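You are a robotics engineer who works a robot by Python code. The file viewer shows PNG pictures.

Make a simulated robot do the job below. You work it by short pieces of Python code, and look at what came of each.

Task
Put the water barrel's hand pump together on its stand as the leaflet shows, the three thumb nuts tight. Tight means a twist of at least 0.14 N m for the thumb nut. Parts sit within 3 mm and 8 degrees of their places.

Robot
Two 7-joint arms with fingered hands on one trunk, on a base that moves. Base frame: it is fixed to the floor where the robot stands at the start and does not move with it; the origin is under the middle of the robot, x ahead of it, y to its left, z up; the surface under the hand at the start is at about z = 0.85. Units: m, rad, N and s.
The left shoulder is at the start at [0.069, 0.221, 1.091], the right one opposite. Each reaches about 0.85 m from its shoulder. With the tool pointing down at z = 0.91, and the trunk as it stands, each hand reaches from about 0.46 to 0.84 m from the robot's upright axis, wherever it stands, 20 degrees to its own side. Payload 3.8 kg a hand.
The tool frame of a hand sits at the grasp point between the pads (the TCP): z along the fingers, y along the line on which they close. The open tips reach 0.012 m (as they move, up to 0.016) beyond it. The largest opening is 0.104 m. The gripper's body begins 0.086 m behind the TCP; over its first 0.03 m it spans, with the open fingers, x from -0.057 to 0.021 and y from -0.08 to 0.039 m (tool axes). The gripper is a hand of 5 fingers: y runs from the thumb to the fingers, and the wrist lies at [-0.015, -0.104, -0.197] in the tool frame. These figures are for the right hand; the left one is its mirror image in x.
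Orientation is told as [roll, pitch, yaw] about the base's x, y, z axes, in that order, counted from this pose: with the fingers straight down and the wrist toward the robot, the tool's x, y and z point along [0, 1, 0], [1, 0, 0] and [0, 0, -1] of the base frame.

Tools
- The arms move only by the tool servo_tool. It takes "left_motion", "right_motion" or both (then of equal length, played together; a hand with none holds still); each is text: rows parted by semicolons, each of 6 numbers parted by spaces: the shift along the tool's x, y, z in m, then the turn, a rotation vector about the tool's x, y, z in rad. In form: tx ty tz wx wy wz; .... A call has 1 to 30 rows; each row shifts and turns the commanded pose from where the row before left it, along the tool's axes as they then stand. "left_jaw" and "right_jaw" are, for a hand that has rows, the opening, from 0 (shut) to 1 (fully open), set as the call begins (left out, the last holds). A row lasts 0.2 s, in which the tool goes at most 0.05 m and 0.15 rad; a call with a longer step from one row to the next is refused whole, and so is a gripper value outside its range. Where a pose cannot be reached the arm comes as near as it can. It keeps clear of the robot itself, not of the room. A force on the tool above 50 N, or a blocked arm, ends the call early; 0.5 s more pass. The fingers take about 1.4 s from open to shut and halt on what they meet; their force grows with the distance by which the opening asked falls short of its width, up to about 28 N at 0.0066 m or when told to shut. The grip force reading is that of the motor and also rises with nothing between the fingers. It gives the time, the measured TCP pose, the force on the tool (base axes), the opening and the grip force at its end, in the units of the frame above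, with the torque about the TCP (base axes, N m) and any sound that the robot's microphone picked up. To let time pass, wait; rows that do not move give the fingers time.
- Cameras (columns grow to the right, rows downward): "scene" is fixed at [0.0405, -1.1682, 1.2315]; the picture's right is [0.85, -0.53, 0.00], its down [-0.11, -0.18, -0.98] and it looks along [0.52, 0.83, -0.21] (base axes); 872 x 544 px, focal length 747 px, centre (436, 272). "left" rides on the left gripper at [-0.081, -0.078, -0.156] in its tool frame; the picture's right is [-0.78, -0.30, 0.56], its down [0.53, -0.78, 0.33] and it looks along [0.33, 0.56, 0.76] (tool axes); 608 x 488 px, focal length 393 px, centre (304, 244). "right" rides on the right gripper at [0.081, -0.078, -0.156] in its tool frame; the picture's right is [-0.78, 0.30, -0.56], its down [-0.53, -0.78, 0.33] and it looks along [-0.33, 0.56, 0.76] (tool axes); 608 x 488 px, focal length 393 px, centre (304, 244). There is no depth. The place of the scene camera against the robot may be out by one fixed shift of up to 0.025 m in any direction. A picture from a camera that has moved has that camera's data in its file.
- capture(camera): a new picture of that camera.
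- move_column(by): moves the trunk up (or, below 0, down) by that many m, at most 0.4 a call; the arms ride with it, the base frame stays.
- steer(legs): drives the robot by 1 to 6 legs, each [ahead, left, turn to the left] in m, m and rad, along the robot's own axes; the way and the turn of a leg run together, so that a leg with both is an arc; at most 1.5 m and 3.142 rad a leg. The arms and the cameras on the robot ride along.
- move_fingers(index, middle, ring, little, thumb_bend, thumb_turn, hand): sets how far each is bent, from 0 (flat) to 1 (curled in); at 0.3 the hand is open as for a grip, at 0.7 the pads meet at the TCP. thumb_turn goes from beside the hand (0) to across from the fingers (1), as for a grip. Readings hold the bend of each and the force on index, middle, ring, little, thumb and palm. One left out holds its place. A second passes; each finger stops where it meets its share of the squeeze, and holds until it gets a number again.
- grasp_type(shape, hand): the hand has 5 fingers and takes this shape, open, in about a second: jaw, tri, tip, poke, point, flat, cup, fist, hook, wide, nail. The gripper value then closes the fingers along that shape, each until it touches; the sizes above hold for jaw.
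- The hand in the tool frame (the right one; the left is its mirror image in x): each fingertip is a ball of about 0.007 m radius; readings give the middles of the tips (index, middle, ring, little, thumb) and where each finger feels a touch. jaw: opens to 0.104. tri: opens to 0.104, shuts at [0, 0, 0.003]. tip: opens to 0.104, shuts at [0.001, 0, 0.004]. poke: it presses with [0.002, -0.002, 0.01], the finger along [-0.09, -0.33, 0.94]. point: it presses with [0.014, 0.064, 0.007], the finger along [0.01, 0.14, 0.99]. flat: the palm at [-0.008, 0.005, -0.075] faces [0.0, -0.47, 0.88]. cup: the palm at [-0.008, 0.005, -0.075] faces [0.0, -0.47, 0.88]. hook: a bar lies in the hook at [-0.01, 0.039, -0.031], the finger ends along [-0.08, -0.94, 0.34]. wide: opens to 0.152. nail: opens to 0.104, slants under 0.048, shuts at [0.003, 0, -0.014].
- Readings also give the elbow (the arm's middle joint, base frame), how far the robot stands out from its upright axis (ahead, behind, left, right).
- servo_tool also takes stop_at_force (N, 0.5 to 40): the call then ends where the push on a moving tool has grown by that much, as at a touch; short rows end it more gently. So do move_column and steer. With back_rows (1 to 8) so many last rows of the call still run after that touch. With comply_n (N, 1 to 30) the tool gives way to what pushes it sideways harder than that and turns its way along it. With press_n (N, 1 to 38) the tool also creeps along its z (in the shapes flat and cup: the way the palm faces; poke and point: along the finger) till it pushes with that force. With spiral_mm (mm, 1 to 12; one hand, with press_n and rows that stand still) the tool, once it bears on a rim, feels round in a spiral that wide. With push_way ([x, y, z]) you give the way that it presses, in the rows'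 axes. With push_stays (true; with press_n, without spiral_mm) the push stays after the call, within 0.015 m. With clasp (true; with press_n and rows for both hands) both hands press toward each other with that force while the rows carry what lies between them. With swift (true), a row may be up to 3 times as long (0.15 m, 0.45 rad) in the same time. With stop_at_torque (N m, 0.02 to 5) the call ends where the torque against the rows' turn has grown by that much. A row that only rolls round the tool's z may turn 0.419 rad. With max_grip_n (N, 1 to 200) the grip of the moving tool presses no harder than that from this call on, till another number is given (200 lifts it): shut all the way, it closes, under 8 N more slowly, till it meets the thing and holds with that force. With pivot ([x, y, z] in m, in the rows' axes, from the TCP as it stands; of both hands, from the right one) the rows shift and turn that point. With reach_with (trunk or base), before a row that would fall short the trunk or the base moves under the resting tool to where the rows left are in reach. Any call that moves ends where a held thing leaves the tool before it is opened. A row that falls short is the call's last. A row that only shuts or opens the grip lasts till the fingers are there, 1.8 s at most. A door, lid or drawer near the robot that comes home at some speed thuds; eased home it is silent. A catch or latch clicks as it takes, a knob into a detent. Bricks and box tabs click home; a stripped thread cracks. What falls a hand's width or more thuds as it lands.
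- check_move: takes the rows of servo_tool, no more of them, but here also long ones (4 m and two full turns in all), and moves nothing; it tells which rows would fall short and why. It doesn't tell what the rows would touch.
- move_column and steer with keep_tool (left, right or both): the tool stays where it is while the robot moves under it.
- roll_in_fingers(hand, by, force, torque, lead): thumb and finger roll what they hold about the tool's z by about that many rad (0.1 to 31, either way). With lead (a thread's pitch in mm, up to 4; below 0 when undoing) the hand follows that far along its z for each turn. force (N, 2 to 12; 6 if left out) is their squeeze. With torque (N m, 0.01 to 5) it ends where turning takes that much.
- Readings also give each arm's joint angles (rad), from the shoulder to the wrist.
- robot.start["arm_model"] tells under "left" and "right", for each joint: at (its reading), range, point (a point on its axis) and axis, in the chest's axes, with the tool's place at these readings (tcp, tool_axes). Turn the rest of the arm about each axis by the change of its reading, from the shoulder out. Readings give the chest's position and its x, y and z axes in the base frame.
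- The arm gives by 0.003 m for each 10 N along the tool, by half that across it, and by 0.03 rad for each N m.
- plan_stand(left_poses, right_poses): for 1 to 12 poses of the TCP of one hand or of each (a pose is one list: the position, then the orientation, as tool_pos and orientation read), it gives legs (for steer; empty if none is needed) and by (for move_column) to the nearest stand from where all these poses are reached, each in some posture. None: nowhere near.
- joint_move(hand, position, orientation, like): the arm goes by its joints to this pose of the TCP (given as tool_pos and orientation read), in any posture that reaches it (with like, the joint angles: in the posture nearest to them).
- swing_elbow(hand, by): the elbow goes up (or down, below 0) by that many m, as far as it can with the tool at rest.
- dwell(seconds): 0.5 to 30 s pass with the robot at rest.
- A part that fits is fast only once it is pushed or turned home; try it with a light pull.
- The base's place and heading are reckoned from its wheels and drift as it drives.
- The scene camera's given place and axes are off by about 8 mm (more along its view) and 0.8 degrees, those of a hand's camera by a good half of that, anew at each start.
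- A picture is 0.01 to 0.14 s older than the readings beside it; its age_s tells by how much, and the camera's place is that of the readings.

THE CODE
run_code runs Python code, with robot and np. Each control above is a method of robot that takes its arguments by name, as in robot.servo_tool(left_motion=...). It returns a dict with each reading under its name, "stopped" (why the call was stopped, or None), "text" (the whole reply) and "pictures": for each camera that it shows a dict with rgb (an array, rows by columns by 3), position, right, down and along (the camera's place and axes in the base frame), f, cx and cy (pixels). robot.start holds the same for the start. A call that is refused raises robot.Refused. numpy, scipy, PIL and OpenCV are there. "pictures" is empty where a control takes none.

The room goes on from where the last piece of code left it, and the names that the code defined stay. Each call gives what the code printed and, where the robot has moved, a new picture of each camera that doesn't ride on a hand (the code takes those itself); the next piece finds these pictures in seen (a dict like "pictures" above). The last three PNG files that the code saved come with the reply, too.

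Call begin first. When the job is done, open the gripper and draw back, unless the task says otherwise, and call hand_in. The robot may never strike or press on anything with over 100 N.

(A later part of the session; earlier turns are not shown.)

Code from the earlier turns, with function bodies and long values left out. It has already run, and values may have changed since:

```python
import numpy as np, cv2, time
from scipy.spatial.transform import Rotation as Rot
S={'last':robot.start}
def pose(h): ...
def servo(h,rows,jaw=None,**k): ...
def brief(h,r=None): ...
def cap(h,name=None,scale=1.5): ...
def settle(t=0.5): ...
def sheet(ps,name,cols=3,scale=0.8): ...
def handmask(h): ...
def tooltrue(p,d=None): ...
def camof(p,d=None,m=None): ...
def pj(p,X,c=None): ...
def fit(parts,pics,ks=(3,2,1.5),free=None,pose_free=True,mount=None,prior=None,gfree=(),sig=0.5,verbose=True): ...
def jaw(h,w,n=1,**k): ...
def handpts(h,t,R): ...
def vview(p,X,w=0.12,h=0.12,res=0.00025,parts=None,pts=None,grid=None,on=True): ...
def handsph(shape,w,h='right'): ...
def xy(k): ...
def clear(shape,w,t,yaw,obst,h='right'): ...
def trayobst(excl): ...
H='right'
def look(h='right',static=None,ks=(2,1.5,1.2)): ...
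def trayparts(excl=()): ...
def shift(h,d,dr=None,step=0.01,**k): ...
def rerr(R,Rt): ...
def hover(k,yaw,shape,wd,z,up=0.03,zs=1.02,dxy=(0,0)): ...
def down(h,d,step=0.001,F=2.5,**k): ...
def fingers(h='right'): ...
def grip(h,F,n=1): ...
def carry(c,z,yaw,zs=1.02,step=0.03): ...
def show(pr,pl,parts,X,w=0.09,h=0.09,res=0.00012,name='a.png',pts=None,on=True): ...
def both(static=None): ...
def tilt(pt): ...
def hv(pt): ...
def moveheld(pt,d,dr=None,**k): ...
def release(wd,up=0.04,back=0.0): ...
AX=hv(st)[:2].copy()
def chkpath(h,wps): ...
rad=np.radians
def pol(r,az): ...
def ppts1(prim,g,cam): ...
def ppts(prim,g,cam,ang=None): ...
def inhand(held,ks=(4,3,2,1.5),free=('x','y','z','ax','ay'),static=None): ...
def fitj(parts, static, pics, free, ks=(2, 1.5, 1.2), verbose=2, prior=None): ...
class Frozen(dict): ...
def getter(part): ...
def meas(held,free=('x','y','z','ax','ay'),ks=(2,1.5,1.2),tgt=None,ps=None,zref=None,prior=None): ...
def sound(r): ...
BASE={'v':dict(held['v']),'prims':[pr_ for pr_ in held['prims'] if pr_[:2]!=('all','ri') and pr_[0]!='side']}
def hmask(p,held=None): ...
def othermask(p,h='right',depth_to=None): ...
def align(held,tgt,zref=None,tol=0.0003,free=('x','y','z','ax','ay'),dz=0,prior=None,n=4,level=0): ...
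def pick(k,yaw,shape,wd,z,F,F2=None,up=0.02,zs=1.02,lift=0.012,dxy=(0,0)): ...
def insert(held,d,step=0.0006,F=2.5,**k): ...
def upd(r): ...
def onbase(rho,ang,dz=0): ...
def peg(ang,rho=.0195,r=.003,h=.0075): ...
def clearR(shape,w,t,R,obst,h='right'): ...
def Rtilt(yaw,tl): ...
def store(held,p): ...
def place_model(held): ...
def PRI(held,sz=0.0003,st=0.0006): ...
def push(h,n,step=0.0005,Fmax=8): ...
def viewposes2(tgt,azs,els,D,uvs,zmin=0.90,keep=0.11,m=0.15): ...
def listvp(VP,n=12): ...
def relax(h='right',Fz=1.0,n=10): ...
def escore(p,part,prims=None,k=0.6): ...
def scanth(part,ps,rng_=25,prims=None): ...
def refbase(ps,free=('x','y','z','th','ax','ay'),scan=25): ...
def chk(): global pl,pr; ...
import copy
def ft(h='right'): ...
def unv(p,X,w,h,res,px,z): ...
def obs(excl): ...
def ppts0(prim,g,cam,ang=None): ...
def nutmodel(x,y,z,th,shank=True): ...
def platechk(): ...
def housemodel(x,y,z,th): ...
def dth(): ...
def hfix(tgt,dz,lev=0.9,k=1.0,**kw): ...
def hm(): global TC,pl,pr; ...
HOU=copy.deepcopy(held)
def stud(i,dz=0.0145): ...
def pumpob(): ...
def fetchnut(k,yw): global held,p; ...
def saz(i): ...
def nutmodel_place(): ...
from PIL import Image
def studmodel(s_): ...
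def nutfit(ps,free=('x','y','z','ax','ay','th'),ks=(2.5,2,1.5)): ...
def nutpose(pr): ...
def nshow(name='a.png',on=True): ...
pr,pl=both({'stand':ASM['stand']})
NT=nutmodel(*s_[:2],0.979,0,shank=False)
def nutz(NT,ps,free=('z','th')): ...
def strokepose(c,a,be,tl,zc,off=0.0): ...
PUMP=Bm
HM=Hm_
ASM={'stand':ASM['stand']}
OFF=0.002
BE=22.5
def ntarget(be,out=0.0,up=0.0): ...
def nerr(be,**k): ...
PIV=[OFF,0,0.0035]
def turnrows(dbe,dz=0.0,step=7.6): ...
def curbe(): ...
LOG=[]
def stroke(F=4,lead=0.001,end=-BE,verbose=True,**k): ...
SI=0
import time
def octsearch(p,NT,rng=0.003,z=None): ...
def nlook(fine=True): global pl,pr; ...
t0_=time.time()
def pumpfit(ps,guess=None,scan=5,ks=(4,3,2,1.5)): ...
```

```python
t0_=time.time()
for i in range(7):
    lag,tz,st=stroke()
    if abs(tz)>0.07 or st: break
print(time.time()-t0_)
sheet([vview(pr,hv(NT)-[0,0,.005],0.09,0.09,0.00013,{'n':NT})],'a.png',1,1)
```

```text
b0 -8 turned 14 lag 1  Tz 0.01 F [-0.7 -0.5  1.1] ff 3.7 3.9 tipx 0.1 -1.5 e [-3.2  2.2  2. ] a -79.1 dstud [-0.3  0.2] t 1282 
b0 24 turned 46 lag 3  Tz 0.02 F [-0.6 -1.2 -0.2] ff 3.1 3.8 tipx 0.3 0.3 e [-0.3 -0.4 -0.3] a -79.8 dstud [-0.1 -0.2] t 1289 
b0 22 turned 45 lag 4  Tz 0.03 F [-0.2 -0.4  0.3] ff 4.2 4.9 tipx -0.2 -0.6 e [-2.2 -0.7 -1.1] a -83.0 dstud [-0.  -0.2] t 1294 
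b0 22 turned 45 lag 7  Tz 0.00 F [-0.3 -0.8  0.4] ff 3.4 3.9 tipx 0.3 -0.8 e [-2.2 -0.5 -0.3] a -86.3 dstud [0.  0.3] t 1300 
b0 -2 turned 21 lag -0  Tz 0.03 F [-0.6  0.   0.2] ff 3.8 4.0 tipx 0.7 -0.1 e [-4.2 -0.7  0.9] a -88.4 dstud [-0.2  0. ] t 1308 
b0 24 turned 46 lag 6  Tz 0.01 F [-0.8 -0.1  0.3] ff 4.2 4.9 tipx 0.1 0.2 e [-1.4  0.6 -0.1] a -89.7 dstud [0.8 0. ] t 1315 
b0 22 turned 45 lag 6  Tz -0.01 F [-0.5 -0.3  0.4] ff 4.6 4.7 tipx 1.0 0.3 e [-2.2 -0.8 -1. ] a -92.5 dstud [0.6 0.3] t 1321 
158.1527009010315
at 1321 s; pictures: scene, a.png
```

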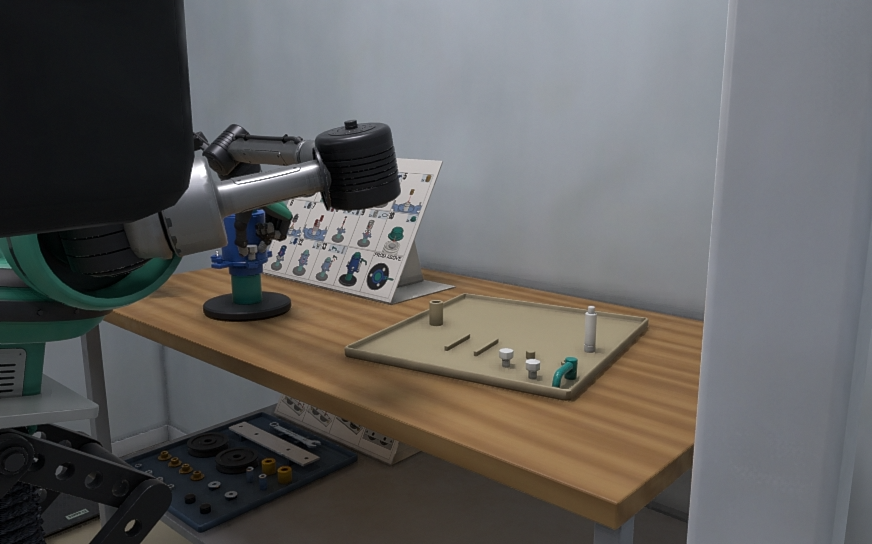

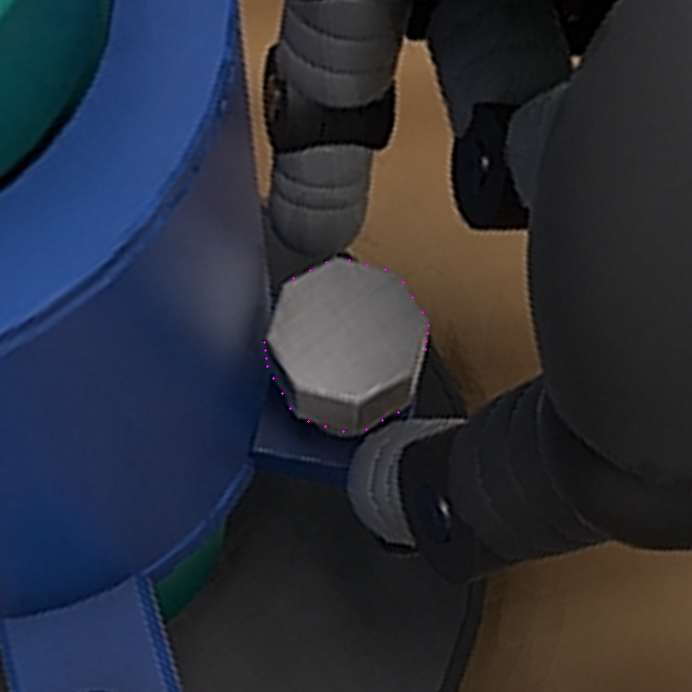

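```python
def orbit(da,step=3.0,**k):
    """turn the hand about the pump's axis"""
    t,R=pose(H);piv=R.T@(np.r_[AX[:2],t[2]]-t);n=max(1,int(np.ceil(abs(da)/step)));up=R.T@np.array([0,0,1.])
    rows=[np.r_[0,0,0,up*rad(da)/n]]*n
    for i in range(0,n,30):
        r=servo(H,rows[i:i+30],pivot=list(piv),**k)
        if r['stopped']: print(r['stopped']);break
    PUMP['v']['th']+=rad(da)*.05;NT['v']['th']+=rad(da)*.05
    return r
be,a=curbe();th=np.degrees(NT['v']['th']/.05);b0=(th-a-90+22.5)%45-22.5;print(be,a,b0)
e,er=nerr(b0);shift(H,e,er,step=0.003);settle()
grip(H,5)
servo(H,turnrows(-b0-3),pivot=PIV)
for i in range(3):
    r=orbit(29);settle();brief(H);fingers()
    if r['stopped']: break
jaw(H,0.027);settle()
nlook();print(curbe(),hv(NT),stud(0))
show(pr,pl,{'n':NT},hv(NT)-[0,0,.012],0.07,0.07,0.00011)
```

```text
25.363831891344745 -92.54020674838688 -6.291243693174636
right t 1325.9 p [0.4379, 0.1024, 0.9759] o [0.352, -0.001, -0.158] F [0.6, -1.2, 0.0] T [0.01, -0.01, -0.01] w 0.0175 g 5.2 stop None
   tips [[0.3, 13.6, 4.3], [-7.7, -3.2, -55.1], [1.1, -17.4, 3.8]] ff [4.8, 0.1, 0.1, 0.0, 4.5, 0.0] [('right_touch', [[0.0001, 0.0087, 0.004], None, None, None, [0.0015, -0.011, 0.0033]])]
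right t 1329.3 p [0.4657, 0.1088, 0.9751] o [0.348, 0.003, 0.41] F [0.1, -1.5, -0.9] T [-0.01, -0.02, 0.0] w 0.0179 g 5.1 stop None
   tips [[0.3, 13.6, 4.3], [-7.8, -2.1, -57.6], [0.2, -16.6, 2.8]] ff [4.6, 0.0, 0.0, 0.0, 4.6, 0.0] [('right_touch', [[0.0004, 0.0094, 0.0035], None, None, None, [0.0016, -0.0115, 0.0039]])]
right t 1332.2 p [0.4867, 0.1266, 0.9751] o [0.351, 0.002, 0.917] F [0.6, -0.6, 0.0] T [-0.01, -0.01, -0.01] w 0.0179 g 4.6 stop None
   tips [[0.3, 13.6, 4.3], [-7.8, -2.1, -57.6], [0.2, -16.5, 2.3]] ff [4.6, 0.1, 0.0, 0.0, 4.5, 0.0] [('right_touch', [[-0.0001, 0.0082, 0.0041], None, None, None, [0.0004, -0.0117, 0.0035]])]
right t 1334.9 p [0.4948, 0.1512, 0.976] o [0.351, 0.006, 1.42] F [0.9, 0.4, 0.7] T [-0.04, -0.01, -0.05] w 0.0163 g 5.4 stop None
   tips [[0.3, 13.6, 4.3], [-7.8, -2.1, -57.6], [-0.1, -17.4, 3.2]] ff [4.6, 0.0, 0.0, 0.1, 4.6, 0.1] [('right_touch', [[-0.0001, 0.0094, 0.0044], None, None, None, [0.0009, -0.0104, 0.0022]])]
(np.float64(-1.8881565145683226), np.float64(-6.840249008866214)) [0.4934 0.1515 0.978 ] [0.4933 0.1513 0.963 ]
at 1337 s; pictures: scene, a.png
```

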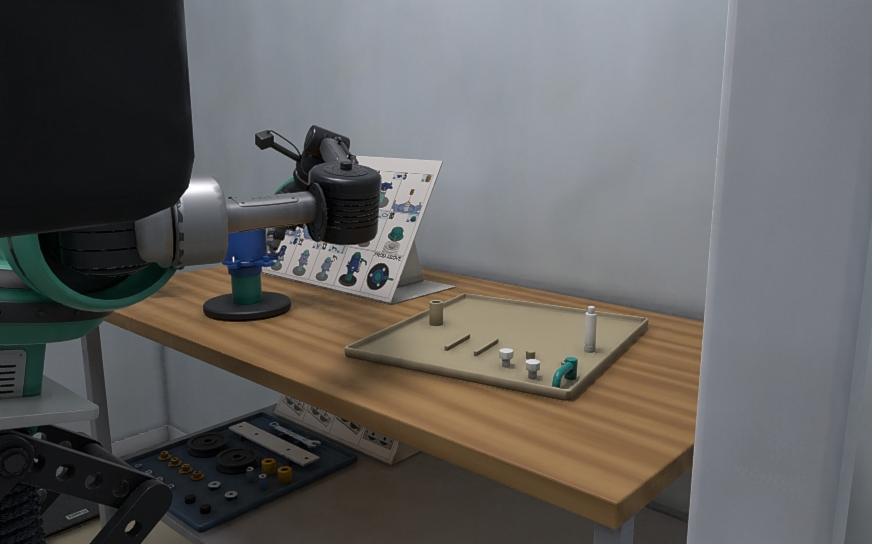

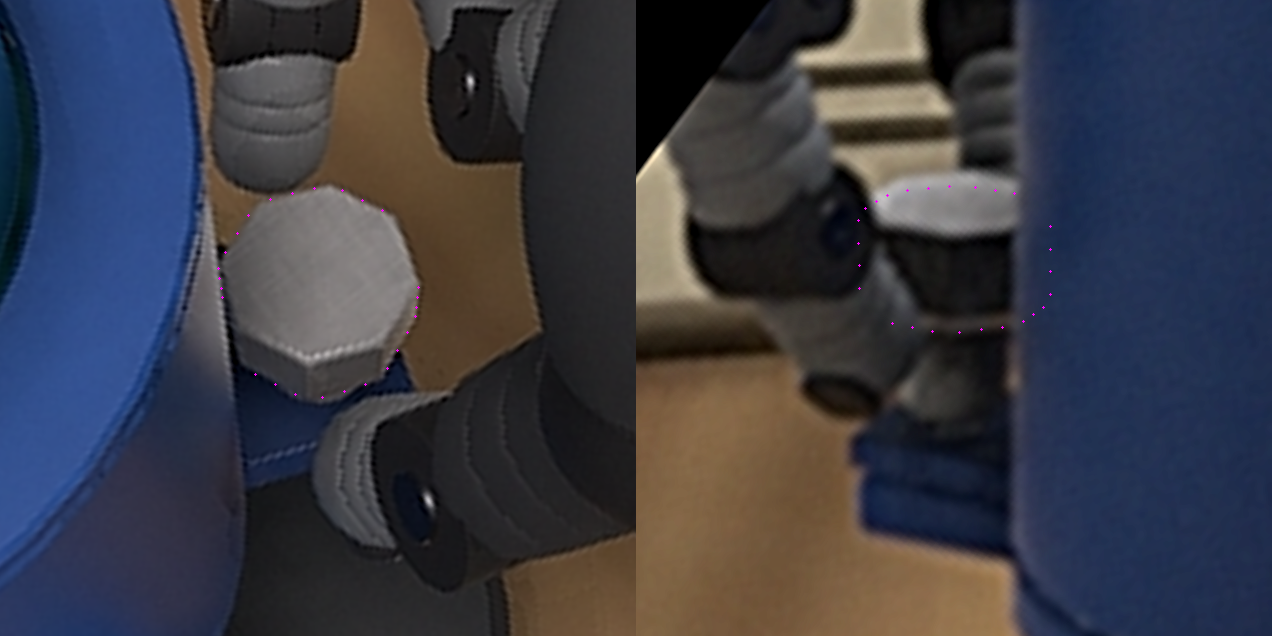

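```python
def nheight(z0=None):
    N=copy.deepcopy(NT);N['prims']=[('oct','a','z','far'),('oct','a','z-Hh','near')]
    best=None
    q=dict(pl);q['mask']=handmask('left')
    cam=camof(pr)[0];c=hv(NT).copy();out=[]
    for dz in np.arange(-0.005,0.0051,0.0002):
        X=c+(cam-c)/(cam[2]-c[2])*dz;N['v'].update(x=X[0],y=X[1],z=X[2]);out.append((escore(q,N,[('oct','a','z','far'),('oct','a','z-0.0005','near')]),dz,X))
    s,dz,X=max(out,key=lambda o:o[0]);N['v'].update(x=X[0],y=X[1],z=X[2]);return N,X
N,X=nheight();print(X,stud(0))
show(pr,pl,{'n':N},hv(NT)-[0,0,.012],0.05,0.05,0.00008)
```

```text
[0.4931 0.1509 0.9794] [0.4933 0.1513 0.963 ]
at 1337 s; pictures: a.png
```

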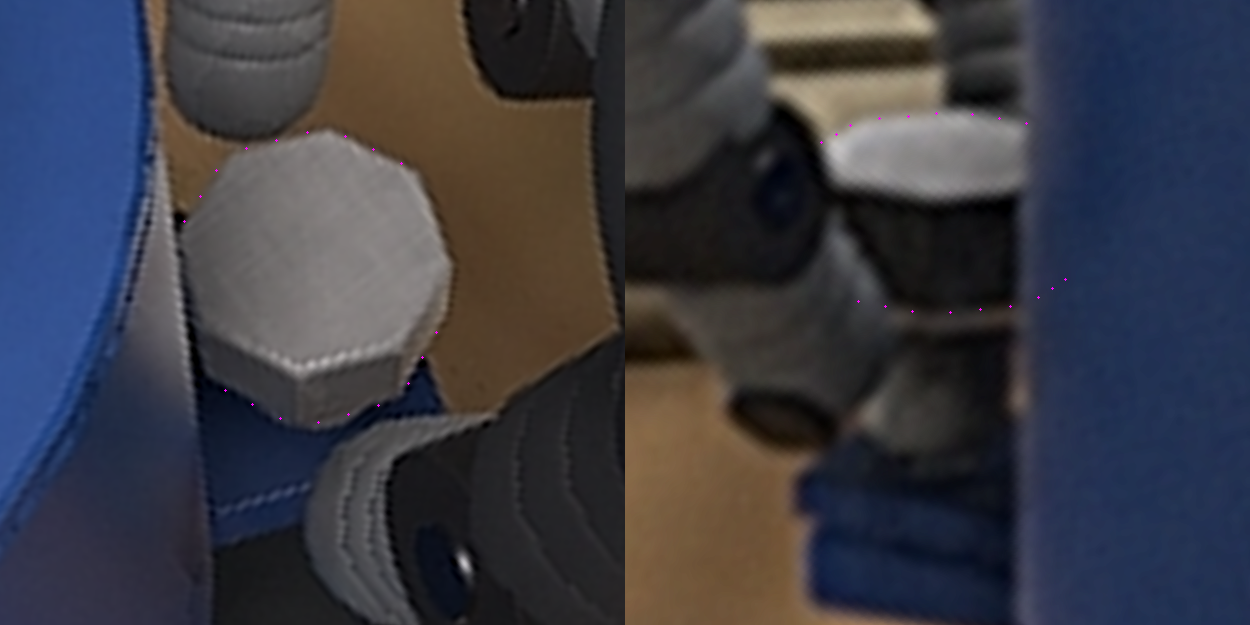

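```python
NT['v'].update(x=X[0],y=X[1],z=X[2],Hh=0.0105)
A0=-2.0
def stroke(F=4,dz=-0.0004,end=-24,verbose=True,hz=True,**k):
    be,a=curbe();th=np.degrees(NT['v']['th']/.05)
    b0=BE+14-((BE+14-(th-a-90))%45)
    b0=min(b0,BE+1)
    e,er=nerr(b0)
    if np.linalg.norm(e)>0.0009 or np.linalg.norm(er)>0.03: shift(H,e,er,step=0.003)
    else: b0=be
    rows=turnrows(end-b0,dz);n=len(rows);R=pose(H)[1]
    da=np.clip(A0-a+1.5,-4,4);tang=np.array([-np.sin(rad(a)),np.cos(rad(a)),0])*0.052*rad(da)
    R1=Rot.from_rotvec([0,0,rad(b0-be)]).as_matrix()@tooltrue(pr)[1]
    rows=[rw+np.r_[(Rot.from_rotvec([0,0,rad(end-b0)*i/n]).as_matrix()@R1).T@tang/n,0,0,0] for i,rw in enumerate(rows)]
    r=servo(H,[np.zeros(6)]+rows+[np.zeros(6)]*2,jaw=0,max_grip_n=F,pivot=PIV,**k)
    Tq=r[H+'_torque'];Fq=r.get(H+'_mean force',r[H+'_force']);ff=r[H+'_finger forces'];tp=np.array(r[H+'_fingertips']);st=r['stopped']
    r=servo(H,[np.zeros(6)]+turnrows(BE-end,-dz),jaw=0.027/0.104,pivot=PIV)
    NT['v']['th']-=rad(b0-end)*.05;exp=np.degrees(NT['v']['th']/.05)
    nlook();th2=np.degrees(NT['v']['th']/.05);lag=(th2-exp+22.5)%45-22.5
    be,a2=curbe();zm=np.nan
    if hz:
        N,X=nheight();zm=X[2]
        if abs(zm-NT['v']['z'])<0.002:
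            X=hv(NT)+(X-hv(NT))*0.5;NT['v'].update(x=X[0],y=X[1],z=X[2])
    LOG.append((b0-end,lag,Tq[2],zm))
    if verbose: print('b0 %.0f turned %.0f lag %.0f  Tz %.2f F %s ff %.1f %.1f tipx %.1f %.1f e %s a %.1f z %.4f t %.0f'%(b0,b0-end,lag,Tq[2],np.round(Fq,1),ff[0],ff[4],tp[0,0]*1000,tp[4,0]*1000,(e*1000).round(1),a2,zm,S['last']['time_s']),st or '')
    return lag,Tq[2],st
t0_=time.time()
for i in range(9):
    lag,tz,st=stroke(dz=-0.0008)
    if abs(tz)>0.07 or st: break
print(time.time()-t0_)
show(pr,pl,{'n':NT},hv(NT)-[0,0,.012],0.06,0.06,0.0001)
```

```text
b0 -2 turned 22 lag 6  Tz 0.01 F [ 1.  -0.9  0.6] ff 3.5 4.4 tipx 1.7 -0.1 e [ 0.4 -1.6  1.2] a -5.0 z 0.9788 t 1342 
b0 24 turned 48 lag 2  Tz 0.04 F [ 1.6 -1.4  1.3] ff 3.9 4.4 tipx 0.6 -1.2 e [-0.4 -1.5  0.1] a -4.3 z 0.9797 t 1349 
b0 23 turned 47 lag 10  Tz 0.05 F [ 1.4 -1.3  1.2] ff 3.8 4.6 tipx 0.3 -1.3 e [-0.5 -3.8  0. ] a -3.0 z 0.9790 t 1355 
b0 24 turned 48 lag 10  Tz 0.00 F [ 1.2 -1.2  1. ] ff 3.3 3.9 tipx -0.6 -0.9 e [-0.6 -1.9 -0.5] a -1.4 z 0.9804 t 1361 
b0 24 turned 48 lag 10  Tz 0.02 F [ 1.3 -0.5  1.2] ff 3.8 4.2 tipx -0.7 -0.2 e [-0.1 -0.3  1.1] a -4.5 z 0.9790 t 1367 
b0 0 turned 24 lag -5  Tz 0.06 F [ 1.3 -0.4  1.8] ff 3.6 4.1 tipx 1.7 -0.9 e [-0.4 -5.5  0.6] a -5.2 z 0.9786 t 1375 
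b0 17 turned 41 lag 21  Tz 0.02 F [ 1.9 -1.3  2.4] ff 5.0 5.6 tipx 1.1 -0.9 e [ 0.1 -3.2 -0.8] a -4.3 z 0.9792 t 1382 
b0 -3 turned 21 lag -1  Tz 0.02 F [ 0.2 -0.7  0.2] ff 3.5 4.2 tipx 0.4 -1.2 e [-1.7 -5.2  1.2] a -1.7 z 0.9741 t 1389 
b0 18 turned 42 lag 7  Tz 0.05 F [-0.4 -0.4  0.9] ff 2.9 3.6 tipx -0.3 -1.0 e [ 0.5 -1.4 -0.7] a -1.4 z 0.9741 t 1395 
262.01704382896423
at 1395 s; pictures: scene, a.png
```

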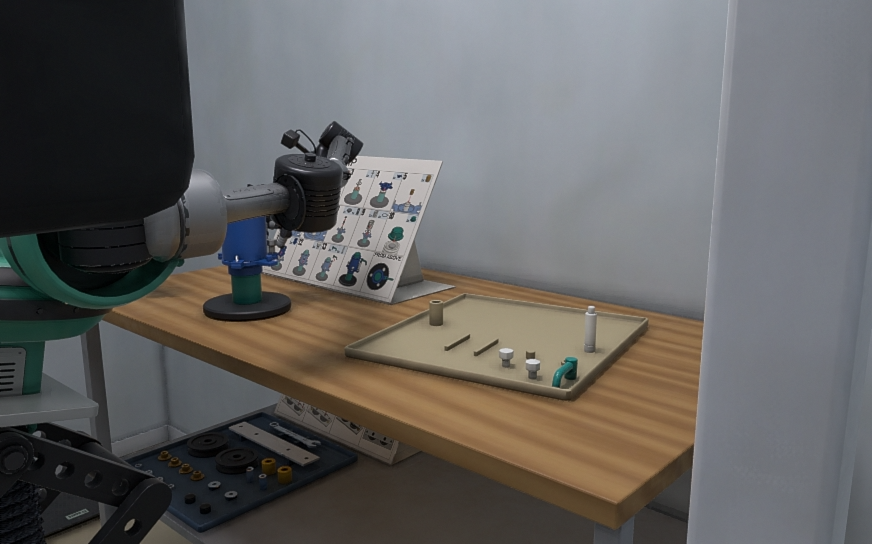

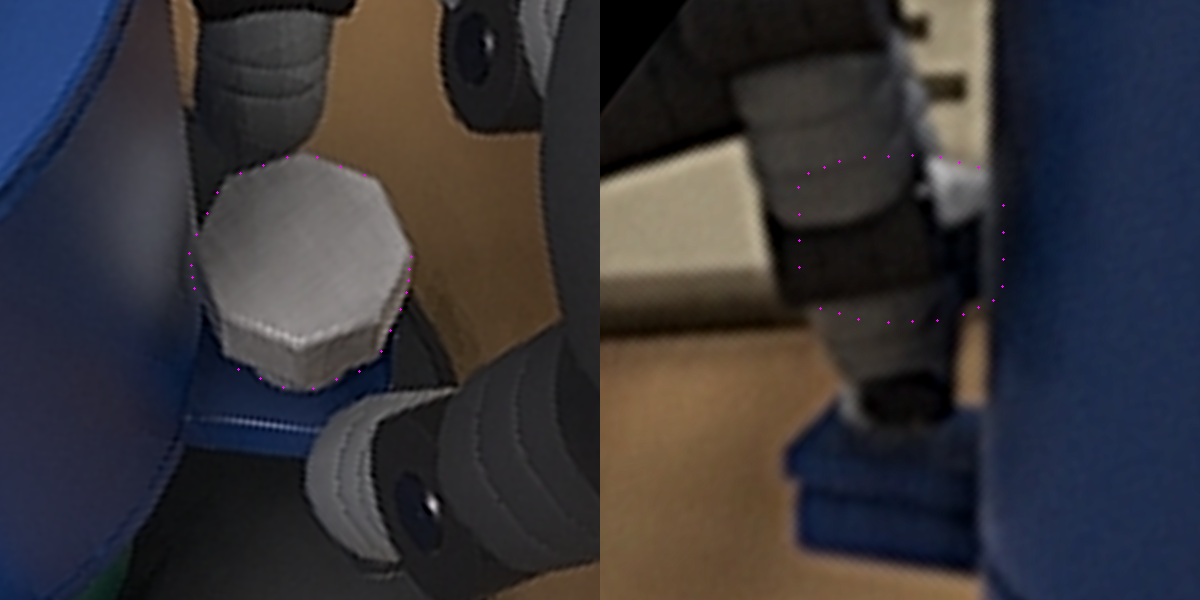

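```python
servo(H,turnrows(-25),pivot=PIV,jaw=0.034/0.104);down(H,-0.025,0.005,None);settle()
nlook();N,X=nheight();print(X,stud(0),curbe())
show(pr,pl,{'n':N},hv(NT)-[0,0,.012],0.05,0.05,0.00008)
show(pr,pl,{'n':N},hv(NT)-[0,0,.012],0.05,0.05,0.00008,name='b.png',on=False)
im=np.array(Image.open('b.png')).astype(float);Image.fromarray((255*(im/255)**0.6).astype(np.uint8)).save('b.png')
```

```text
[0.4942 0.1564 0.9785] [0.4943 0.1571 0.963 ] (np.float64(-2.951685499175028), np.float64(-1.4487461214201725))
at 1398 s; pictures: scene, a.png, b.png
```

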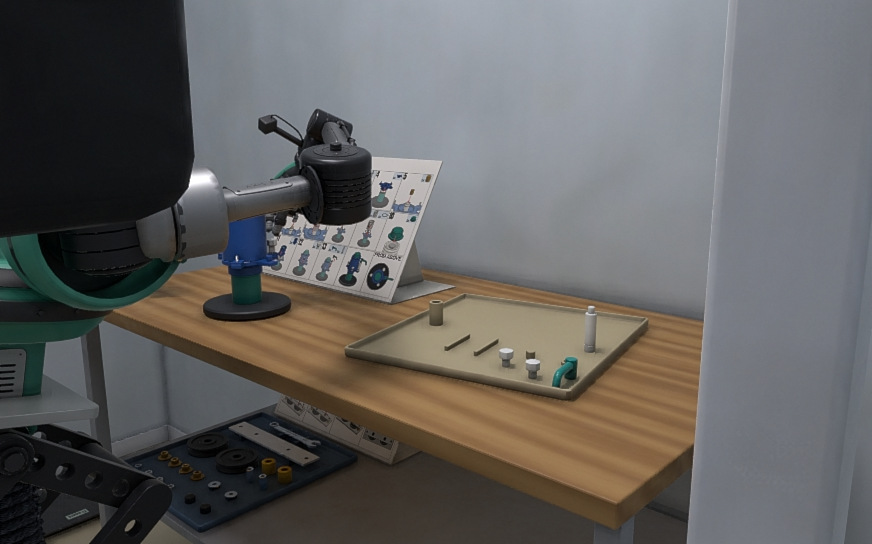

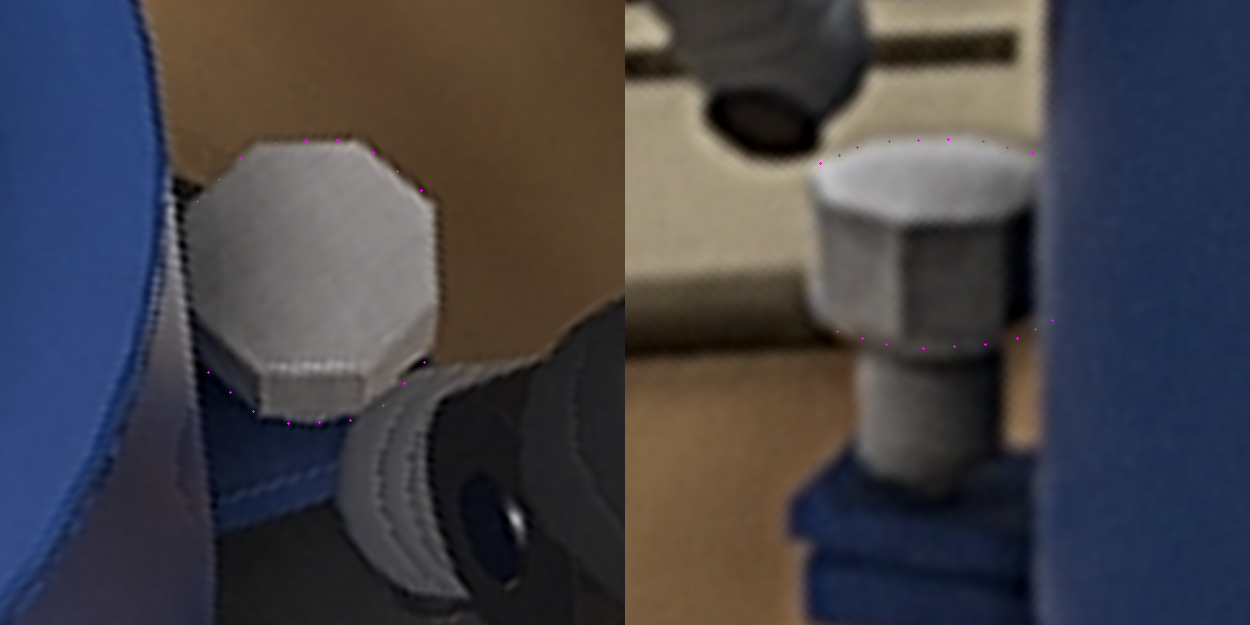

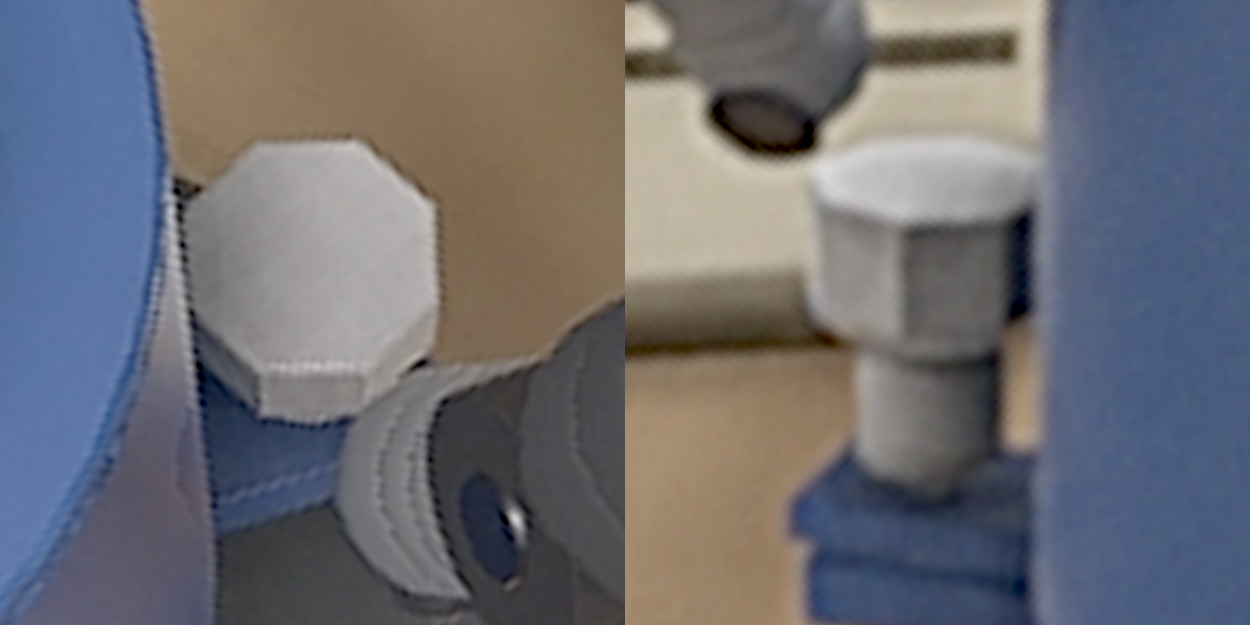

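```python
NT['v'].update(x=X[0],y=X[1],z=X[2])
def regrab():
    e,er=nerr(0);shift(H,[*e[:2],0],er,step=0.004);down(H,-e[2],0.004,2);jaw(H,0.027);nlook()
def strokes(n,tmax=280,Tmax=0.075,**k):
    t0_=time.time();bad=0
    for i in range(n):
        lag,tz,st=stroke(hz=False,**k)
        NT['v']['z']-=0.001*max(0,LOG[-1][0]-lag)/360
        if abs(tz)>Tmax or st: print('END torque/stop');return True
        if time.time()-t0_>tmax: break
    print('z est %.4f'%NT['v']['z']);return False
regrab()
done=strokes(14)
show(pr,pl,{'n':NT},hv(NT)-[0,0,.012],0.06,0.06,0.0001)
```

```text
b0 24 turned 48 lag -3  Tz 0.00 F [ 0.2 -0.5  0.8] ff 5.3 6.0 tipx -0.1 0.4 e [ 0.8  2.  -1.1] a -3.3 z nan t 1410 
b0 24 turned 48 lag 12  Tz 0.05 F [-0.2 -0.3  0.3] ff 4.7 4.9 tipx 0.5 -0.8 e [ 0.7 -1.7  0.2] a -0.4 z nan t 1416 
b0 24 turned 48 lag 5  Tz -0.01 F [1.  0.  0.9] ff 4.0 4.8 tipx -0.4 -0.3 e [-0.1 -0.7 -1.3] a -2.7 z nan t 1422 
b0 -8 turned 16 lag -3  Tz 0.04 F [ 0.8 -0.9  1.1] ff 3.0 3.9 tipx 1.4 -0.3 e [-0.7 -4.5  0.8] a -2.7 z nan t 1430 
b0 18 turned 42 lag 12  Tz 0.01 F [ 0.8 -0.8  0.8] ff 4.1 4.8 tipx 0.6 -1.1 e [-0.2 -1.4  0.2] a -2.5 z nan t 1436 
b0 24 turned 48 lag 8  Tz 0.01 F [ 0.7 -0.8  1.1] ff 2.8 3.6 tipx 0.0 -0.9 e [-0.2 -2.1 -0.7] a -5.3 z nan t 1442 
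b0 -4 turned 20 lag 5  Tz 0.09 F [ 0.4 -1.1  0.8] ff 3.3 4.1 tipx 0.4 -0.8 e [-0.8 -5.4 -0.9] a -1.7 z nan t 1450 
END torque/stop
at 1450 s; pictures: scene, a.png
```

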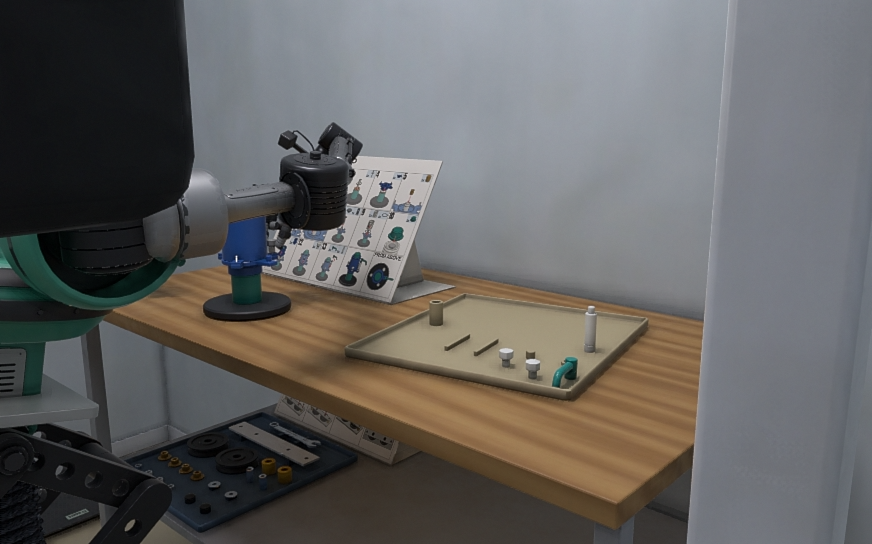

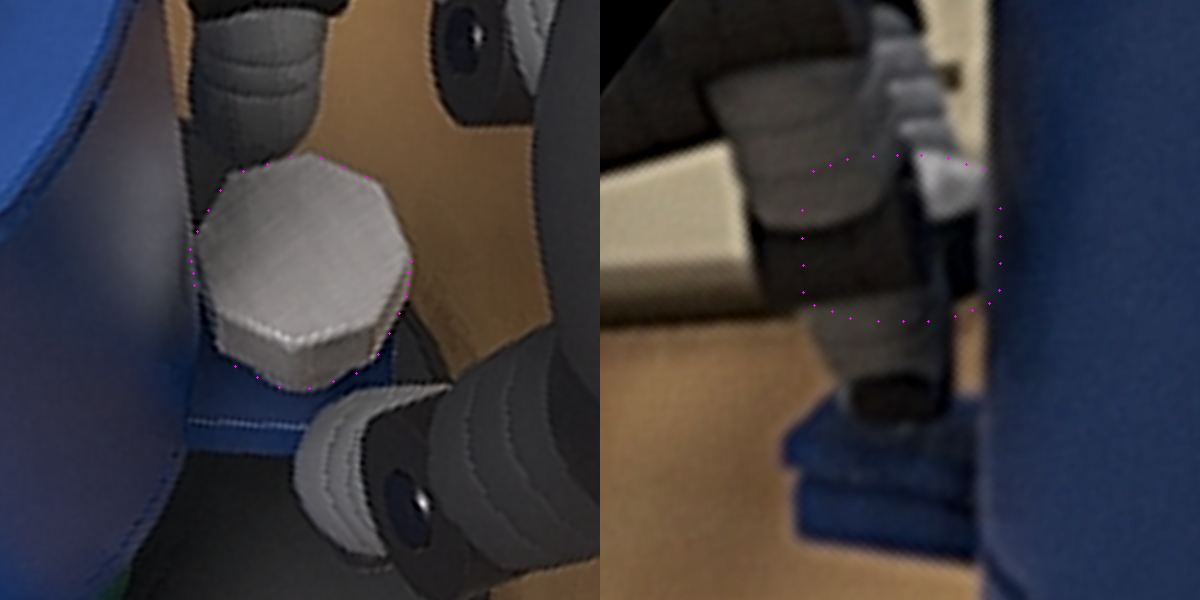

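```python
def strokes(n,tmax=280,Tmax=0.06,**k):
    t0_=time.time();bad=0
    for i in range(n):
        lag,tz,st=stroke(hz=False,**k)
        NT['v']['z']-=0.001*max(0,LOG[-1][0]-lag)/360
        if st or (len(LOG)>1 and min(LOG[-1][2],LOG[-2][2])>Tmax): print('END torque/stop');return True
        if time.time()-t0_>tmax: break
    print('z est %.4f'%NT['v']['z']);return False
done=strokes(14)
show(pr,pl,{'n':NT},hv(NT)-[0,0,.012],0.06,0.06,0.0001)
```

```text
b0 22 turned 46 lag 3  Tz 0.04 F [ 0.4 -0.4  0.6] ff 2.9 3.7 tipx 0.3 0.1 e [ 0.1 -0.7  0.3] a -3.1 z nan t 1456 
b0 24 turned 48 lag 10  Tz 0.05 F [-0.  -0.4  0.1] ff 4.3 5.1 tipx -0.3 -1.4 e [-0.1 -1.4 -0.2] a -1.4 z nan t 1463 
b0 24 turned 48 lag -0  Tz 0.05 F [ 0.9 -0.4  1.4] ff 5.2 5.8 tipx -0.3 -1.0 e [ 0.3 -1.  -0.2] a -2.7 z nan t 1469 
b0 24 turned 48 lag 8  Tz 0.04 F [ 1.  -0.5  0.4] ff 3.1 3.1 tipx -0.1 0.5 e [-1.4 -2.2 -0.2] a -2.3 z nan t 1475 
b0 24 turned 48 lag 6  Tz 0.06 F [ 1.4 -0.5  0.7] ff 4.9 5.0 tipx -0.3 -1.1 e [-0.3 -1.5 -0.3] a -4.0 z nan t 1481 
b0 -5 turned 19 lag 7  Tz 0.03 F [ 0.8 -0.6  0.6] ff 3.4 4.3 tipx 1.2 -0.4 e [ 0.4 -4.6 -1.2] a -2.4 z nan t 1489 
b0 24 turned 48 lag 12  Tz 0.01 F [ 1.5 -0.8  1.2] ff 3.4 4.0 tipx 0.6 -1.4 e [-0.8 -1.7  0.4] a -2.6 z nan t 1495 
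b0 24 turned 48 lag 4  Tz 0.03 F [ 1.4 -0.8  0.3] ff 4.7 5.6 tipx 0.7 -1.0 e [-0.7 -2.3  0.2] a -3.5 z nan t 1502 
b0 -7 turned 17 lag -1  Tz 0.02 F [ 0.5 -0.2  0.2] ff 3.7 4.2 tipx 1.1 -1.1 e [-1.2 -3.3 -1.6] a -3.6 z nan t 1510 
b0 20 turned 44 lag 0  Tz 0.03 F [ 0.5 -0.1  0. ] ff 3.5 3.8 tipx 1.1 0.2 e [ 0.7 -2.7  0.6] a -4.3 z nan t 1516 
z est 0.9769
at 1517 s; pictures: scene, a.png
```

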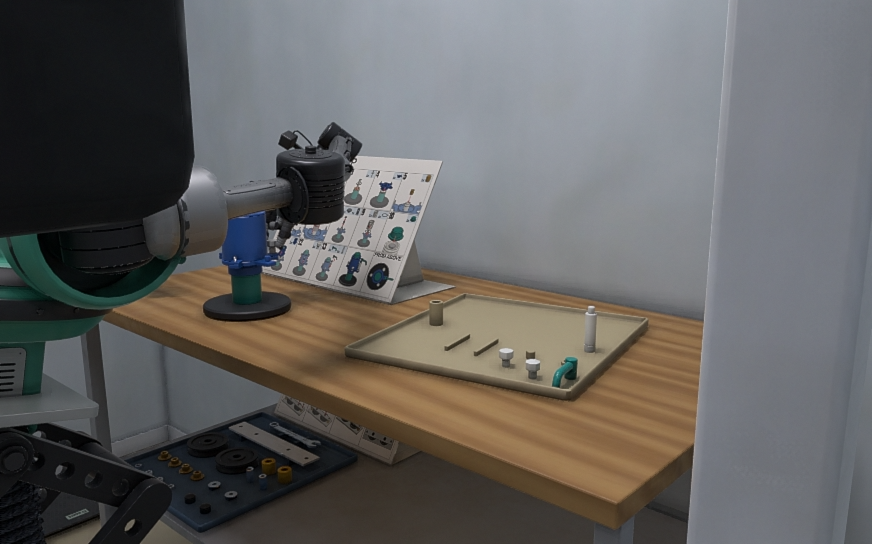

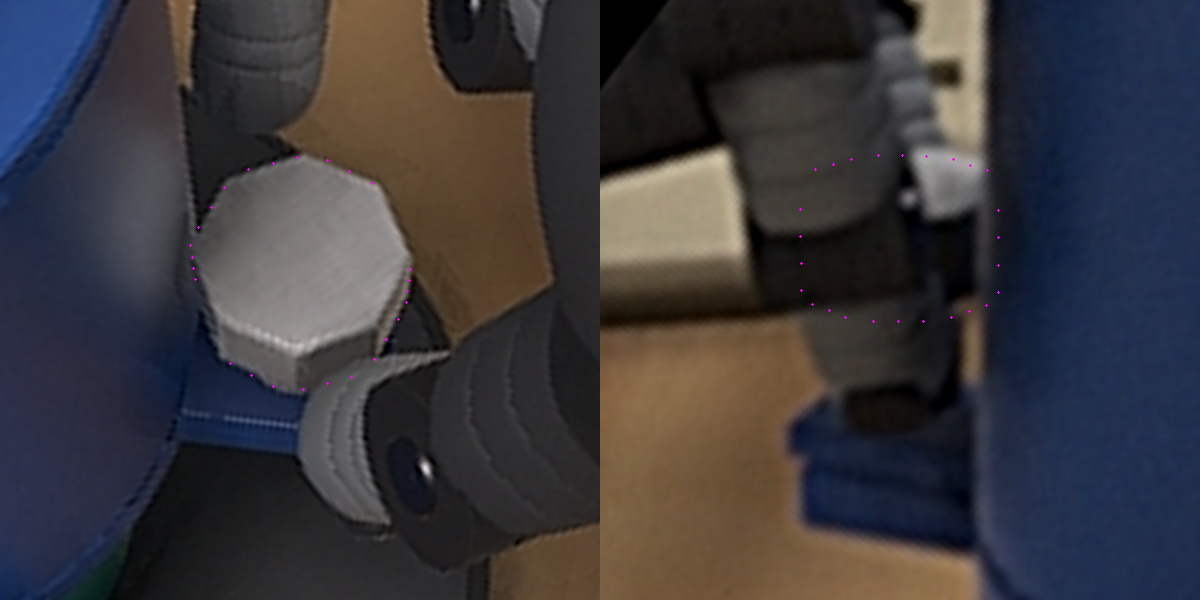

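```python
NT['v']['z']+=0.0004
done=strokes(14)
show(pr,pl,{'n':NT},hv(NT)-[0,0,.012],0.06,0.06,0.0001)
```

```text
b0 22 turned 46 lag 6  Tz 0.00 F [ 1.4 -1.2  0.7] ff 4.5 5.0 tipx 0.5 -0.9 e [ 0.2 -3.5 -1.2] a -1.7 z nan t 1523 
b0 24 turned 48 lag 15  Tz 0.03 F [ 1.  -0.1  0.4] ff 4.6 4.8 tipx 1.4 -1.4 e [-1.3 -2.1 -0.7] a -2.0 z nan t 1529 
b0 -8 turned 16 lag -0  Tz 0.04 F [ 0.2 -0.7  1.1] ff 3.2 3.8 tipx 0.2 -0.9 e [-0.7 -3.   0.1] a -2.2 z nan t 1536 
b0 21 turned 45 lag 6  Tz 0.03 F [ 0.5 -1.4  1.3] ff 4.4 5.4 tipx 1.2 0.1 e [ 0.9 -0.7  0.1] a -2.8 z nan t 1542 
b0 24 turned 48 lag 12  Tz 0.03 F [ 0.4 -0.5  0.3] ff 2.8 3.4 tipx 0.4 -0.6 e [-0.6 -2.6 -0.3] a -2.9 z nan t 1548 
b0 -8 turned 16 lag -3  Tz 0.02 F [ 0.7 -1.   0.8] ff 3.5 4.6 tipx 1.0 -1.3 e [-0.2 -3.1 -1.4] a -3.6 z nan t 1556 
b0 19 turned 43 lag 10  Tz 0.00 F [ 2.  -1.1  0.6] ff 3.2 4.1 tipx -0.1 -1.1 e [ 0.3 -2.6 -0.1] a -2.4 z nan t 1562 
b0 24 turned 48 lag 5  Tz 0.04 F [ 1.  -0.9  0.6] ff 3.1 3.7 tipx 0.3 -0.3 e [-1.5 -2.6  0.2] a -3.7 z nan t 1568 
b0 24 turned 48 lag 12  Tz 0.03 F [ 2.2 -1.1  0.9] ff 3.7 5.1 tipx 1.1 -1.4 e [ 0.  -2.6 -0.2] a -1.6 z nan t 1574 
b0 -3 turned 21 lag 12  Tz 0.04 F [ 0.9 -0.8  1. ] ff 2.4 3.6 tipx 0.8 -2.0 e [-0.6 -2.  -1.4] a -3.3 z nan t 1582 
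b0 24 turned 48 lag -18  Tz 0.03 F [ 1.9 -1.5  0.7] ff 3.9 5.5 tipx 0.9 -1.9 e [-0.7 -3.6 -0.3] a -2.9 z nan t 1588 
z est 0.9762
at 1588 s; pictures: scene, a.png
```

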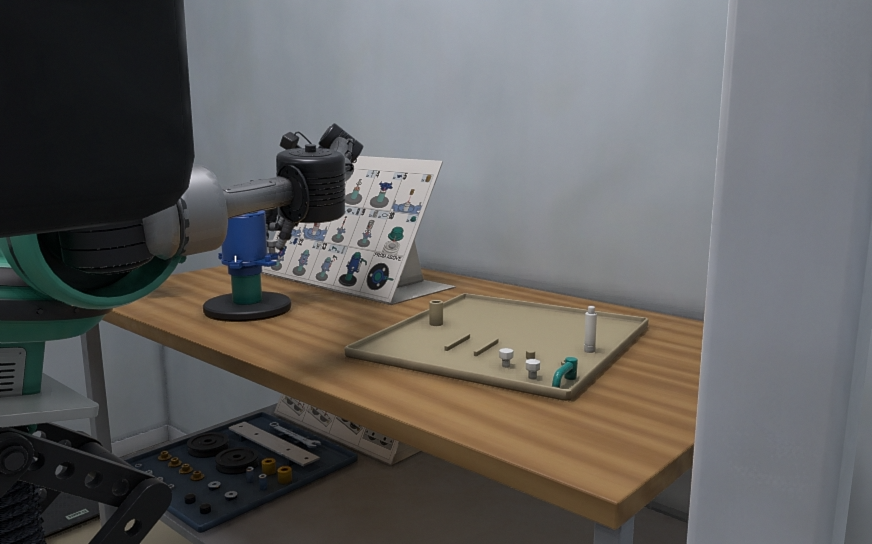

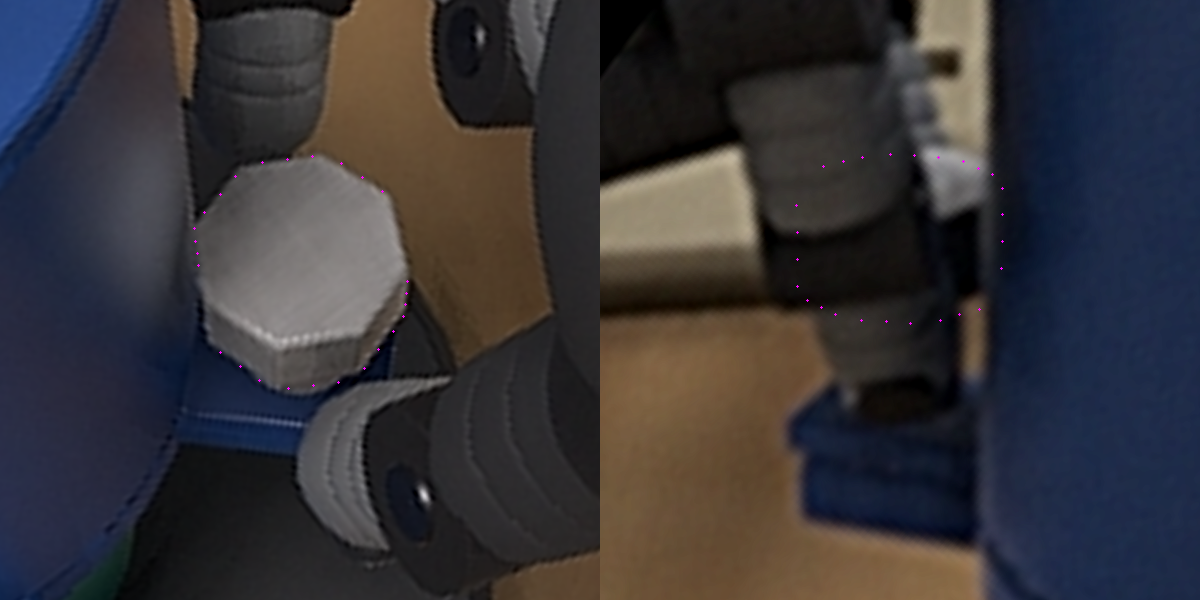

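```python
def clearlook():
    be,a=curbe();servo(H,turnrows(-be-3),pivot=PIV,jaw=0.034/0.104);down(H,-0.025,0.005,None);settle()
    nlook();N,X=nheight();print(X,stud(SI),curbe());NT['v'].update(x=X[0],y=X[1],z=X[2])
    show(pr,pl,{'n':N},hv(NT)-[0,0,.012],0.05,0.05,0.00008,name='b.png',on=False)
    im=np.array(Image.open('b.png')).astype(float);Image.fromarray((255*(im/255)**0.6).astype(np.uint8)).save('b.png')
def tq(n=8,h='right'):
    T=[];F=[]
    for i in range(n): r=settle(0.5);T.append(r[h+'_torque']);F.append(r[h+'_mean force'])
    return np.mean(T,0),np.mean(F,0),np.std(np.array(T)[:,2])
clearlook();print(tq(10))
```

```text
[0.4934 0.1542 0.977 ] [0.4936 0.1548 0.963 ] (np.float64(-2.946289934027277), np.float64(-3.1389006612161))
(array([-0.009, -0.007, -0.003]), array([ 0.002, -0.016,  0.06 ]), np.float64(0.01676305461424021))
at 1596 s; pictures: scene, b.png
```

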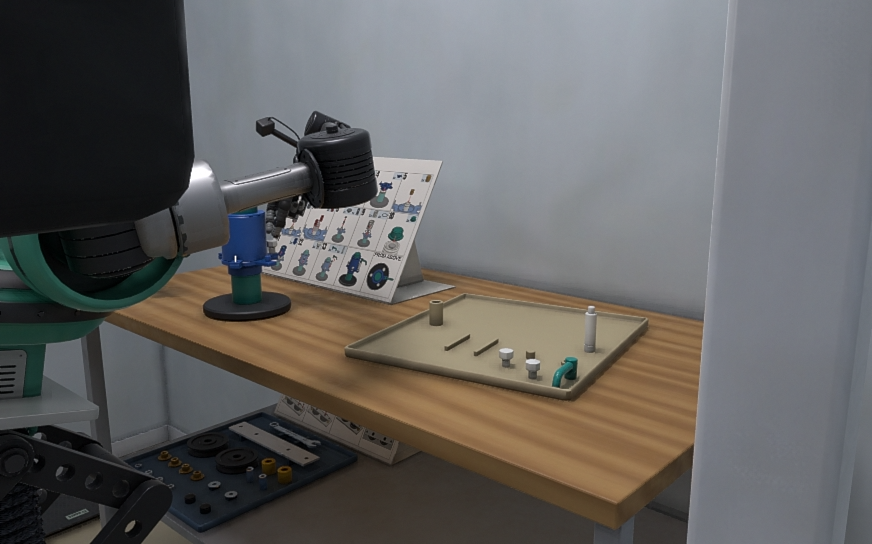

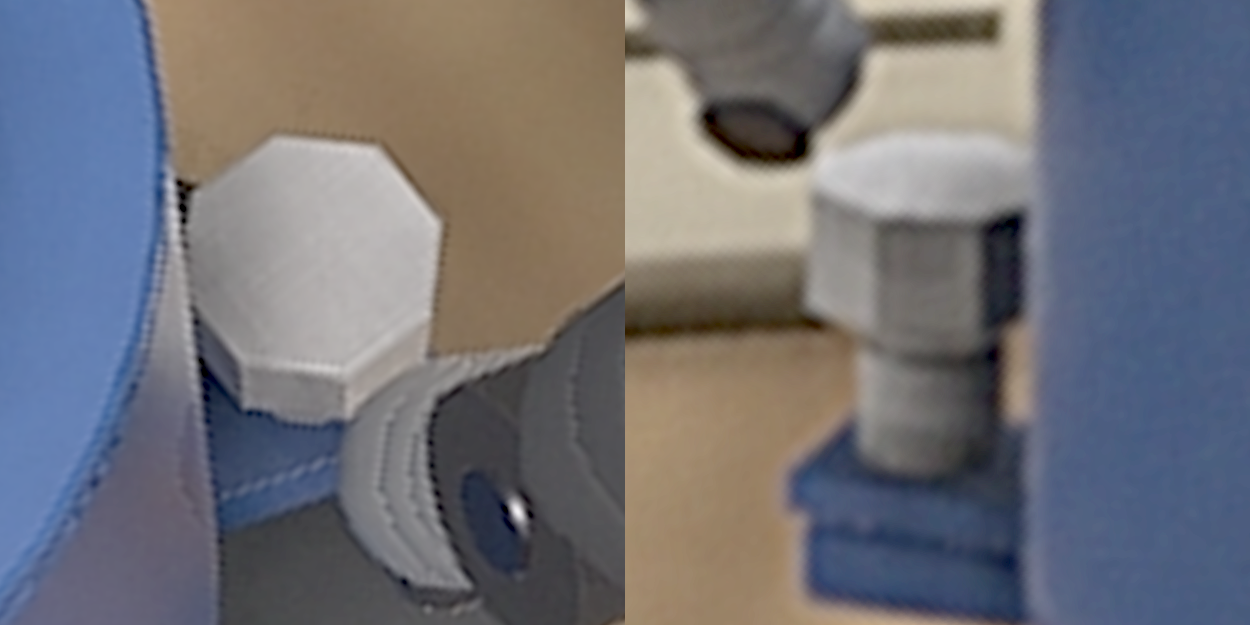

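```python
def tight(F=10,target=0.18,step=8,end=-24,n=3,bmax=BE+1):
    be,a=curbe();th=np.degrees(NT['v']['th']/.05)
    b0=BE+14-((BE+14-(th-a-90))%45);b0=min(b0,bmax)
    e,er=nerr(b0);shift(H,e,er,step=0.003);settle()
    nlook();e,er=nerr(b0)
    if np.linalg.norm(e)>0.0009: shift(H,e,er,step=0.003)
    servo(H,[np.zeros(6)],jaw=0,max_grip_n=5);servo(H,[np.zeros(6)],jaw=0,max_grip_n=F)
    b=b0;Tz=0;th0=np.degrees(NT['v']['th']/.05);print('start b0 %.0f flats at %.0f'%(b0,(th-a-90-b0+22.5)%45-22.5+b0))
    while b>end+0.5:
        d=min(step if Tz<0.12 else step/2,b-end);r=servo(H,turnrows(-d),pivot=PIV);b-=d
        T,Fm,sd=tq(n);Tz=T[2]
        if Tz>target-0.03: T2,Fm,sd=tq(8);Tz=(T[2]*n+T2[2]*8)/(n+8)
        r=S['last'];tp=np.array(r[H+'_fingertips'])*1000;tc=r[H+'_touch']
        print('  b %.0f Tz %.3f F %s ff %s tipx %.1f %.1f touch %s'%(b,Tz,Fm.round(1),np.array(r[H+'_finger forces'])[[0,4]],tp[0,0],tp[4,0],[None if q is None else (np.array(q)*1000).round(0).tolist() for q in (tc[0],tc[4])] if tc else None))
        if Tz>=target or r['stopped']: break
    reached=Tz>=target
    if Tz>0.08:
        bk=min(Tz/0.18*14,BE-b);servo(H,turnrows(bk),pivot=PIV);b+=bk
    servo(H,[np.zeros(6)]+turnrows(BE-b),jaw=0.027/0.104,pivot=PIV)
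    nlook();print('nut turned (mod 45) %.0f of %.0f'%((th0-np.degrees(NT['v']['th']/.05)+5)%45-5,b0-b),'a %.1f'%curbe()[1])
    return reached,Tz
regrab()
for i in range(3):
    ok,Tz=tight(F=9,step=12,n=2)
    if Tz>0.08: break
```

```text
start b0 22 flats at 22
  b 10 Tz 0.090 F [ 0.2 -1.  -0.1] ff [7.4 9.5] tipx 1.1 -1.5 touch [[2.0, 10.0, 3.0], [0.0, -11.0, 4.0]]
  b -2 Tz 0.080 F [ 1.1 -1.5  0. ] ff [7.2 9.8] tipx 1.1 -0.3 touch [[1.0, 10.0, 4.0], [-0.0, -11.0, 4.0]]
  b -14 Tz 0.110 F [ 0.8 -1.8  0.2] ff [7.5 9.8] tipx 1.1 -0.3 touch [[1.0, 10.0, 4.0], [-0.0, -11.0, 3.0]]
  b -24 Tz 0.125 F [ 0.4 -1.7  0.2] ff [7.8 9.4] tipx 1.1 -0.3 touch [[1.0, 10.0, 4.0], [-0.0, -10.0, 3.0]]
nut turned (mod 45) 33 of 36 a -6.6
at 1614 s; pictures: scene
```

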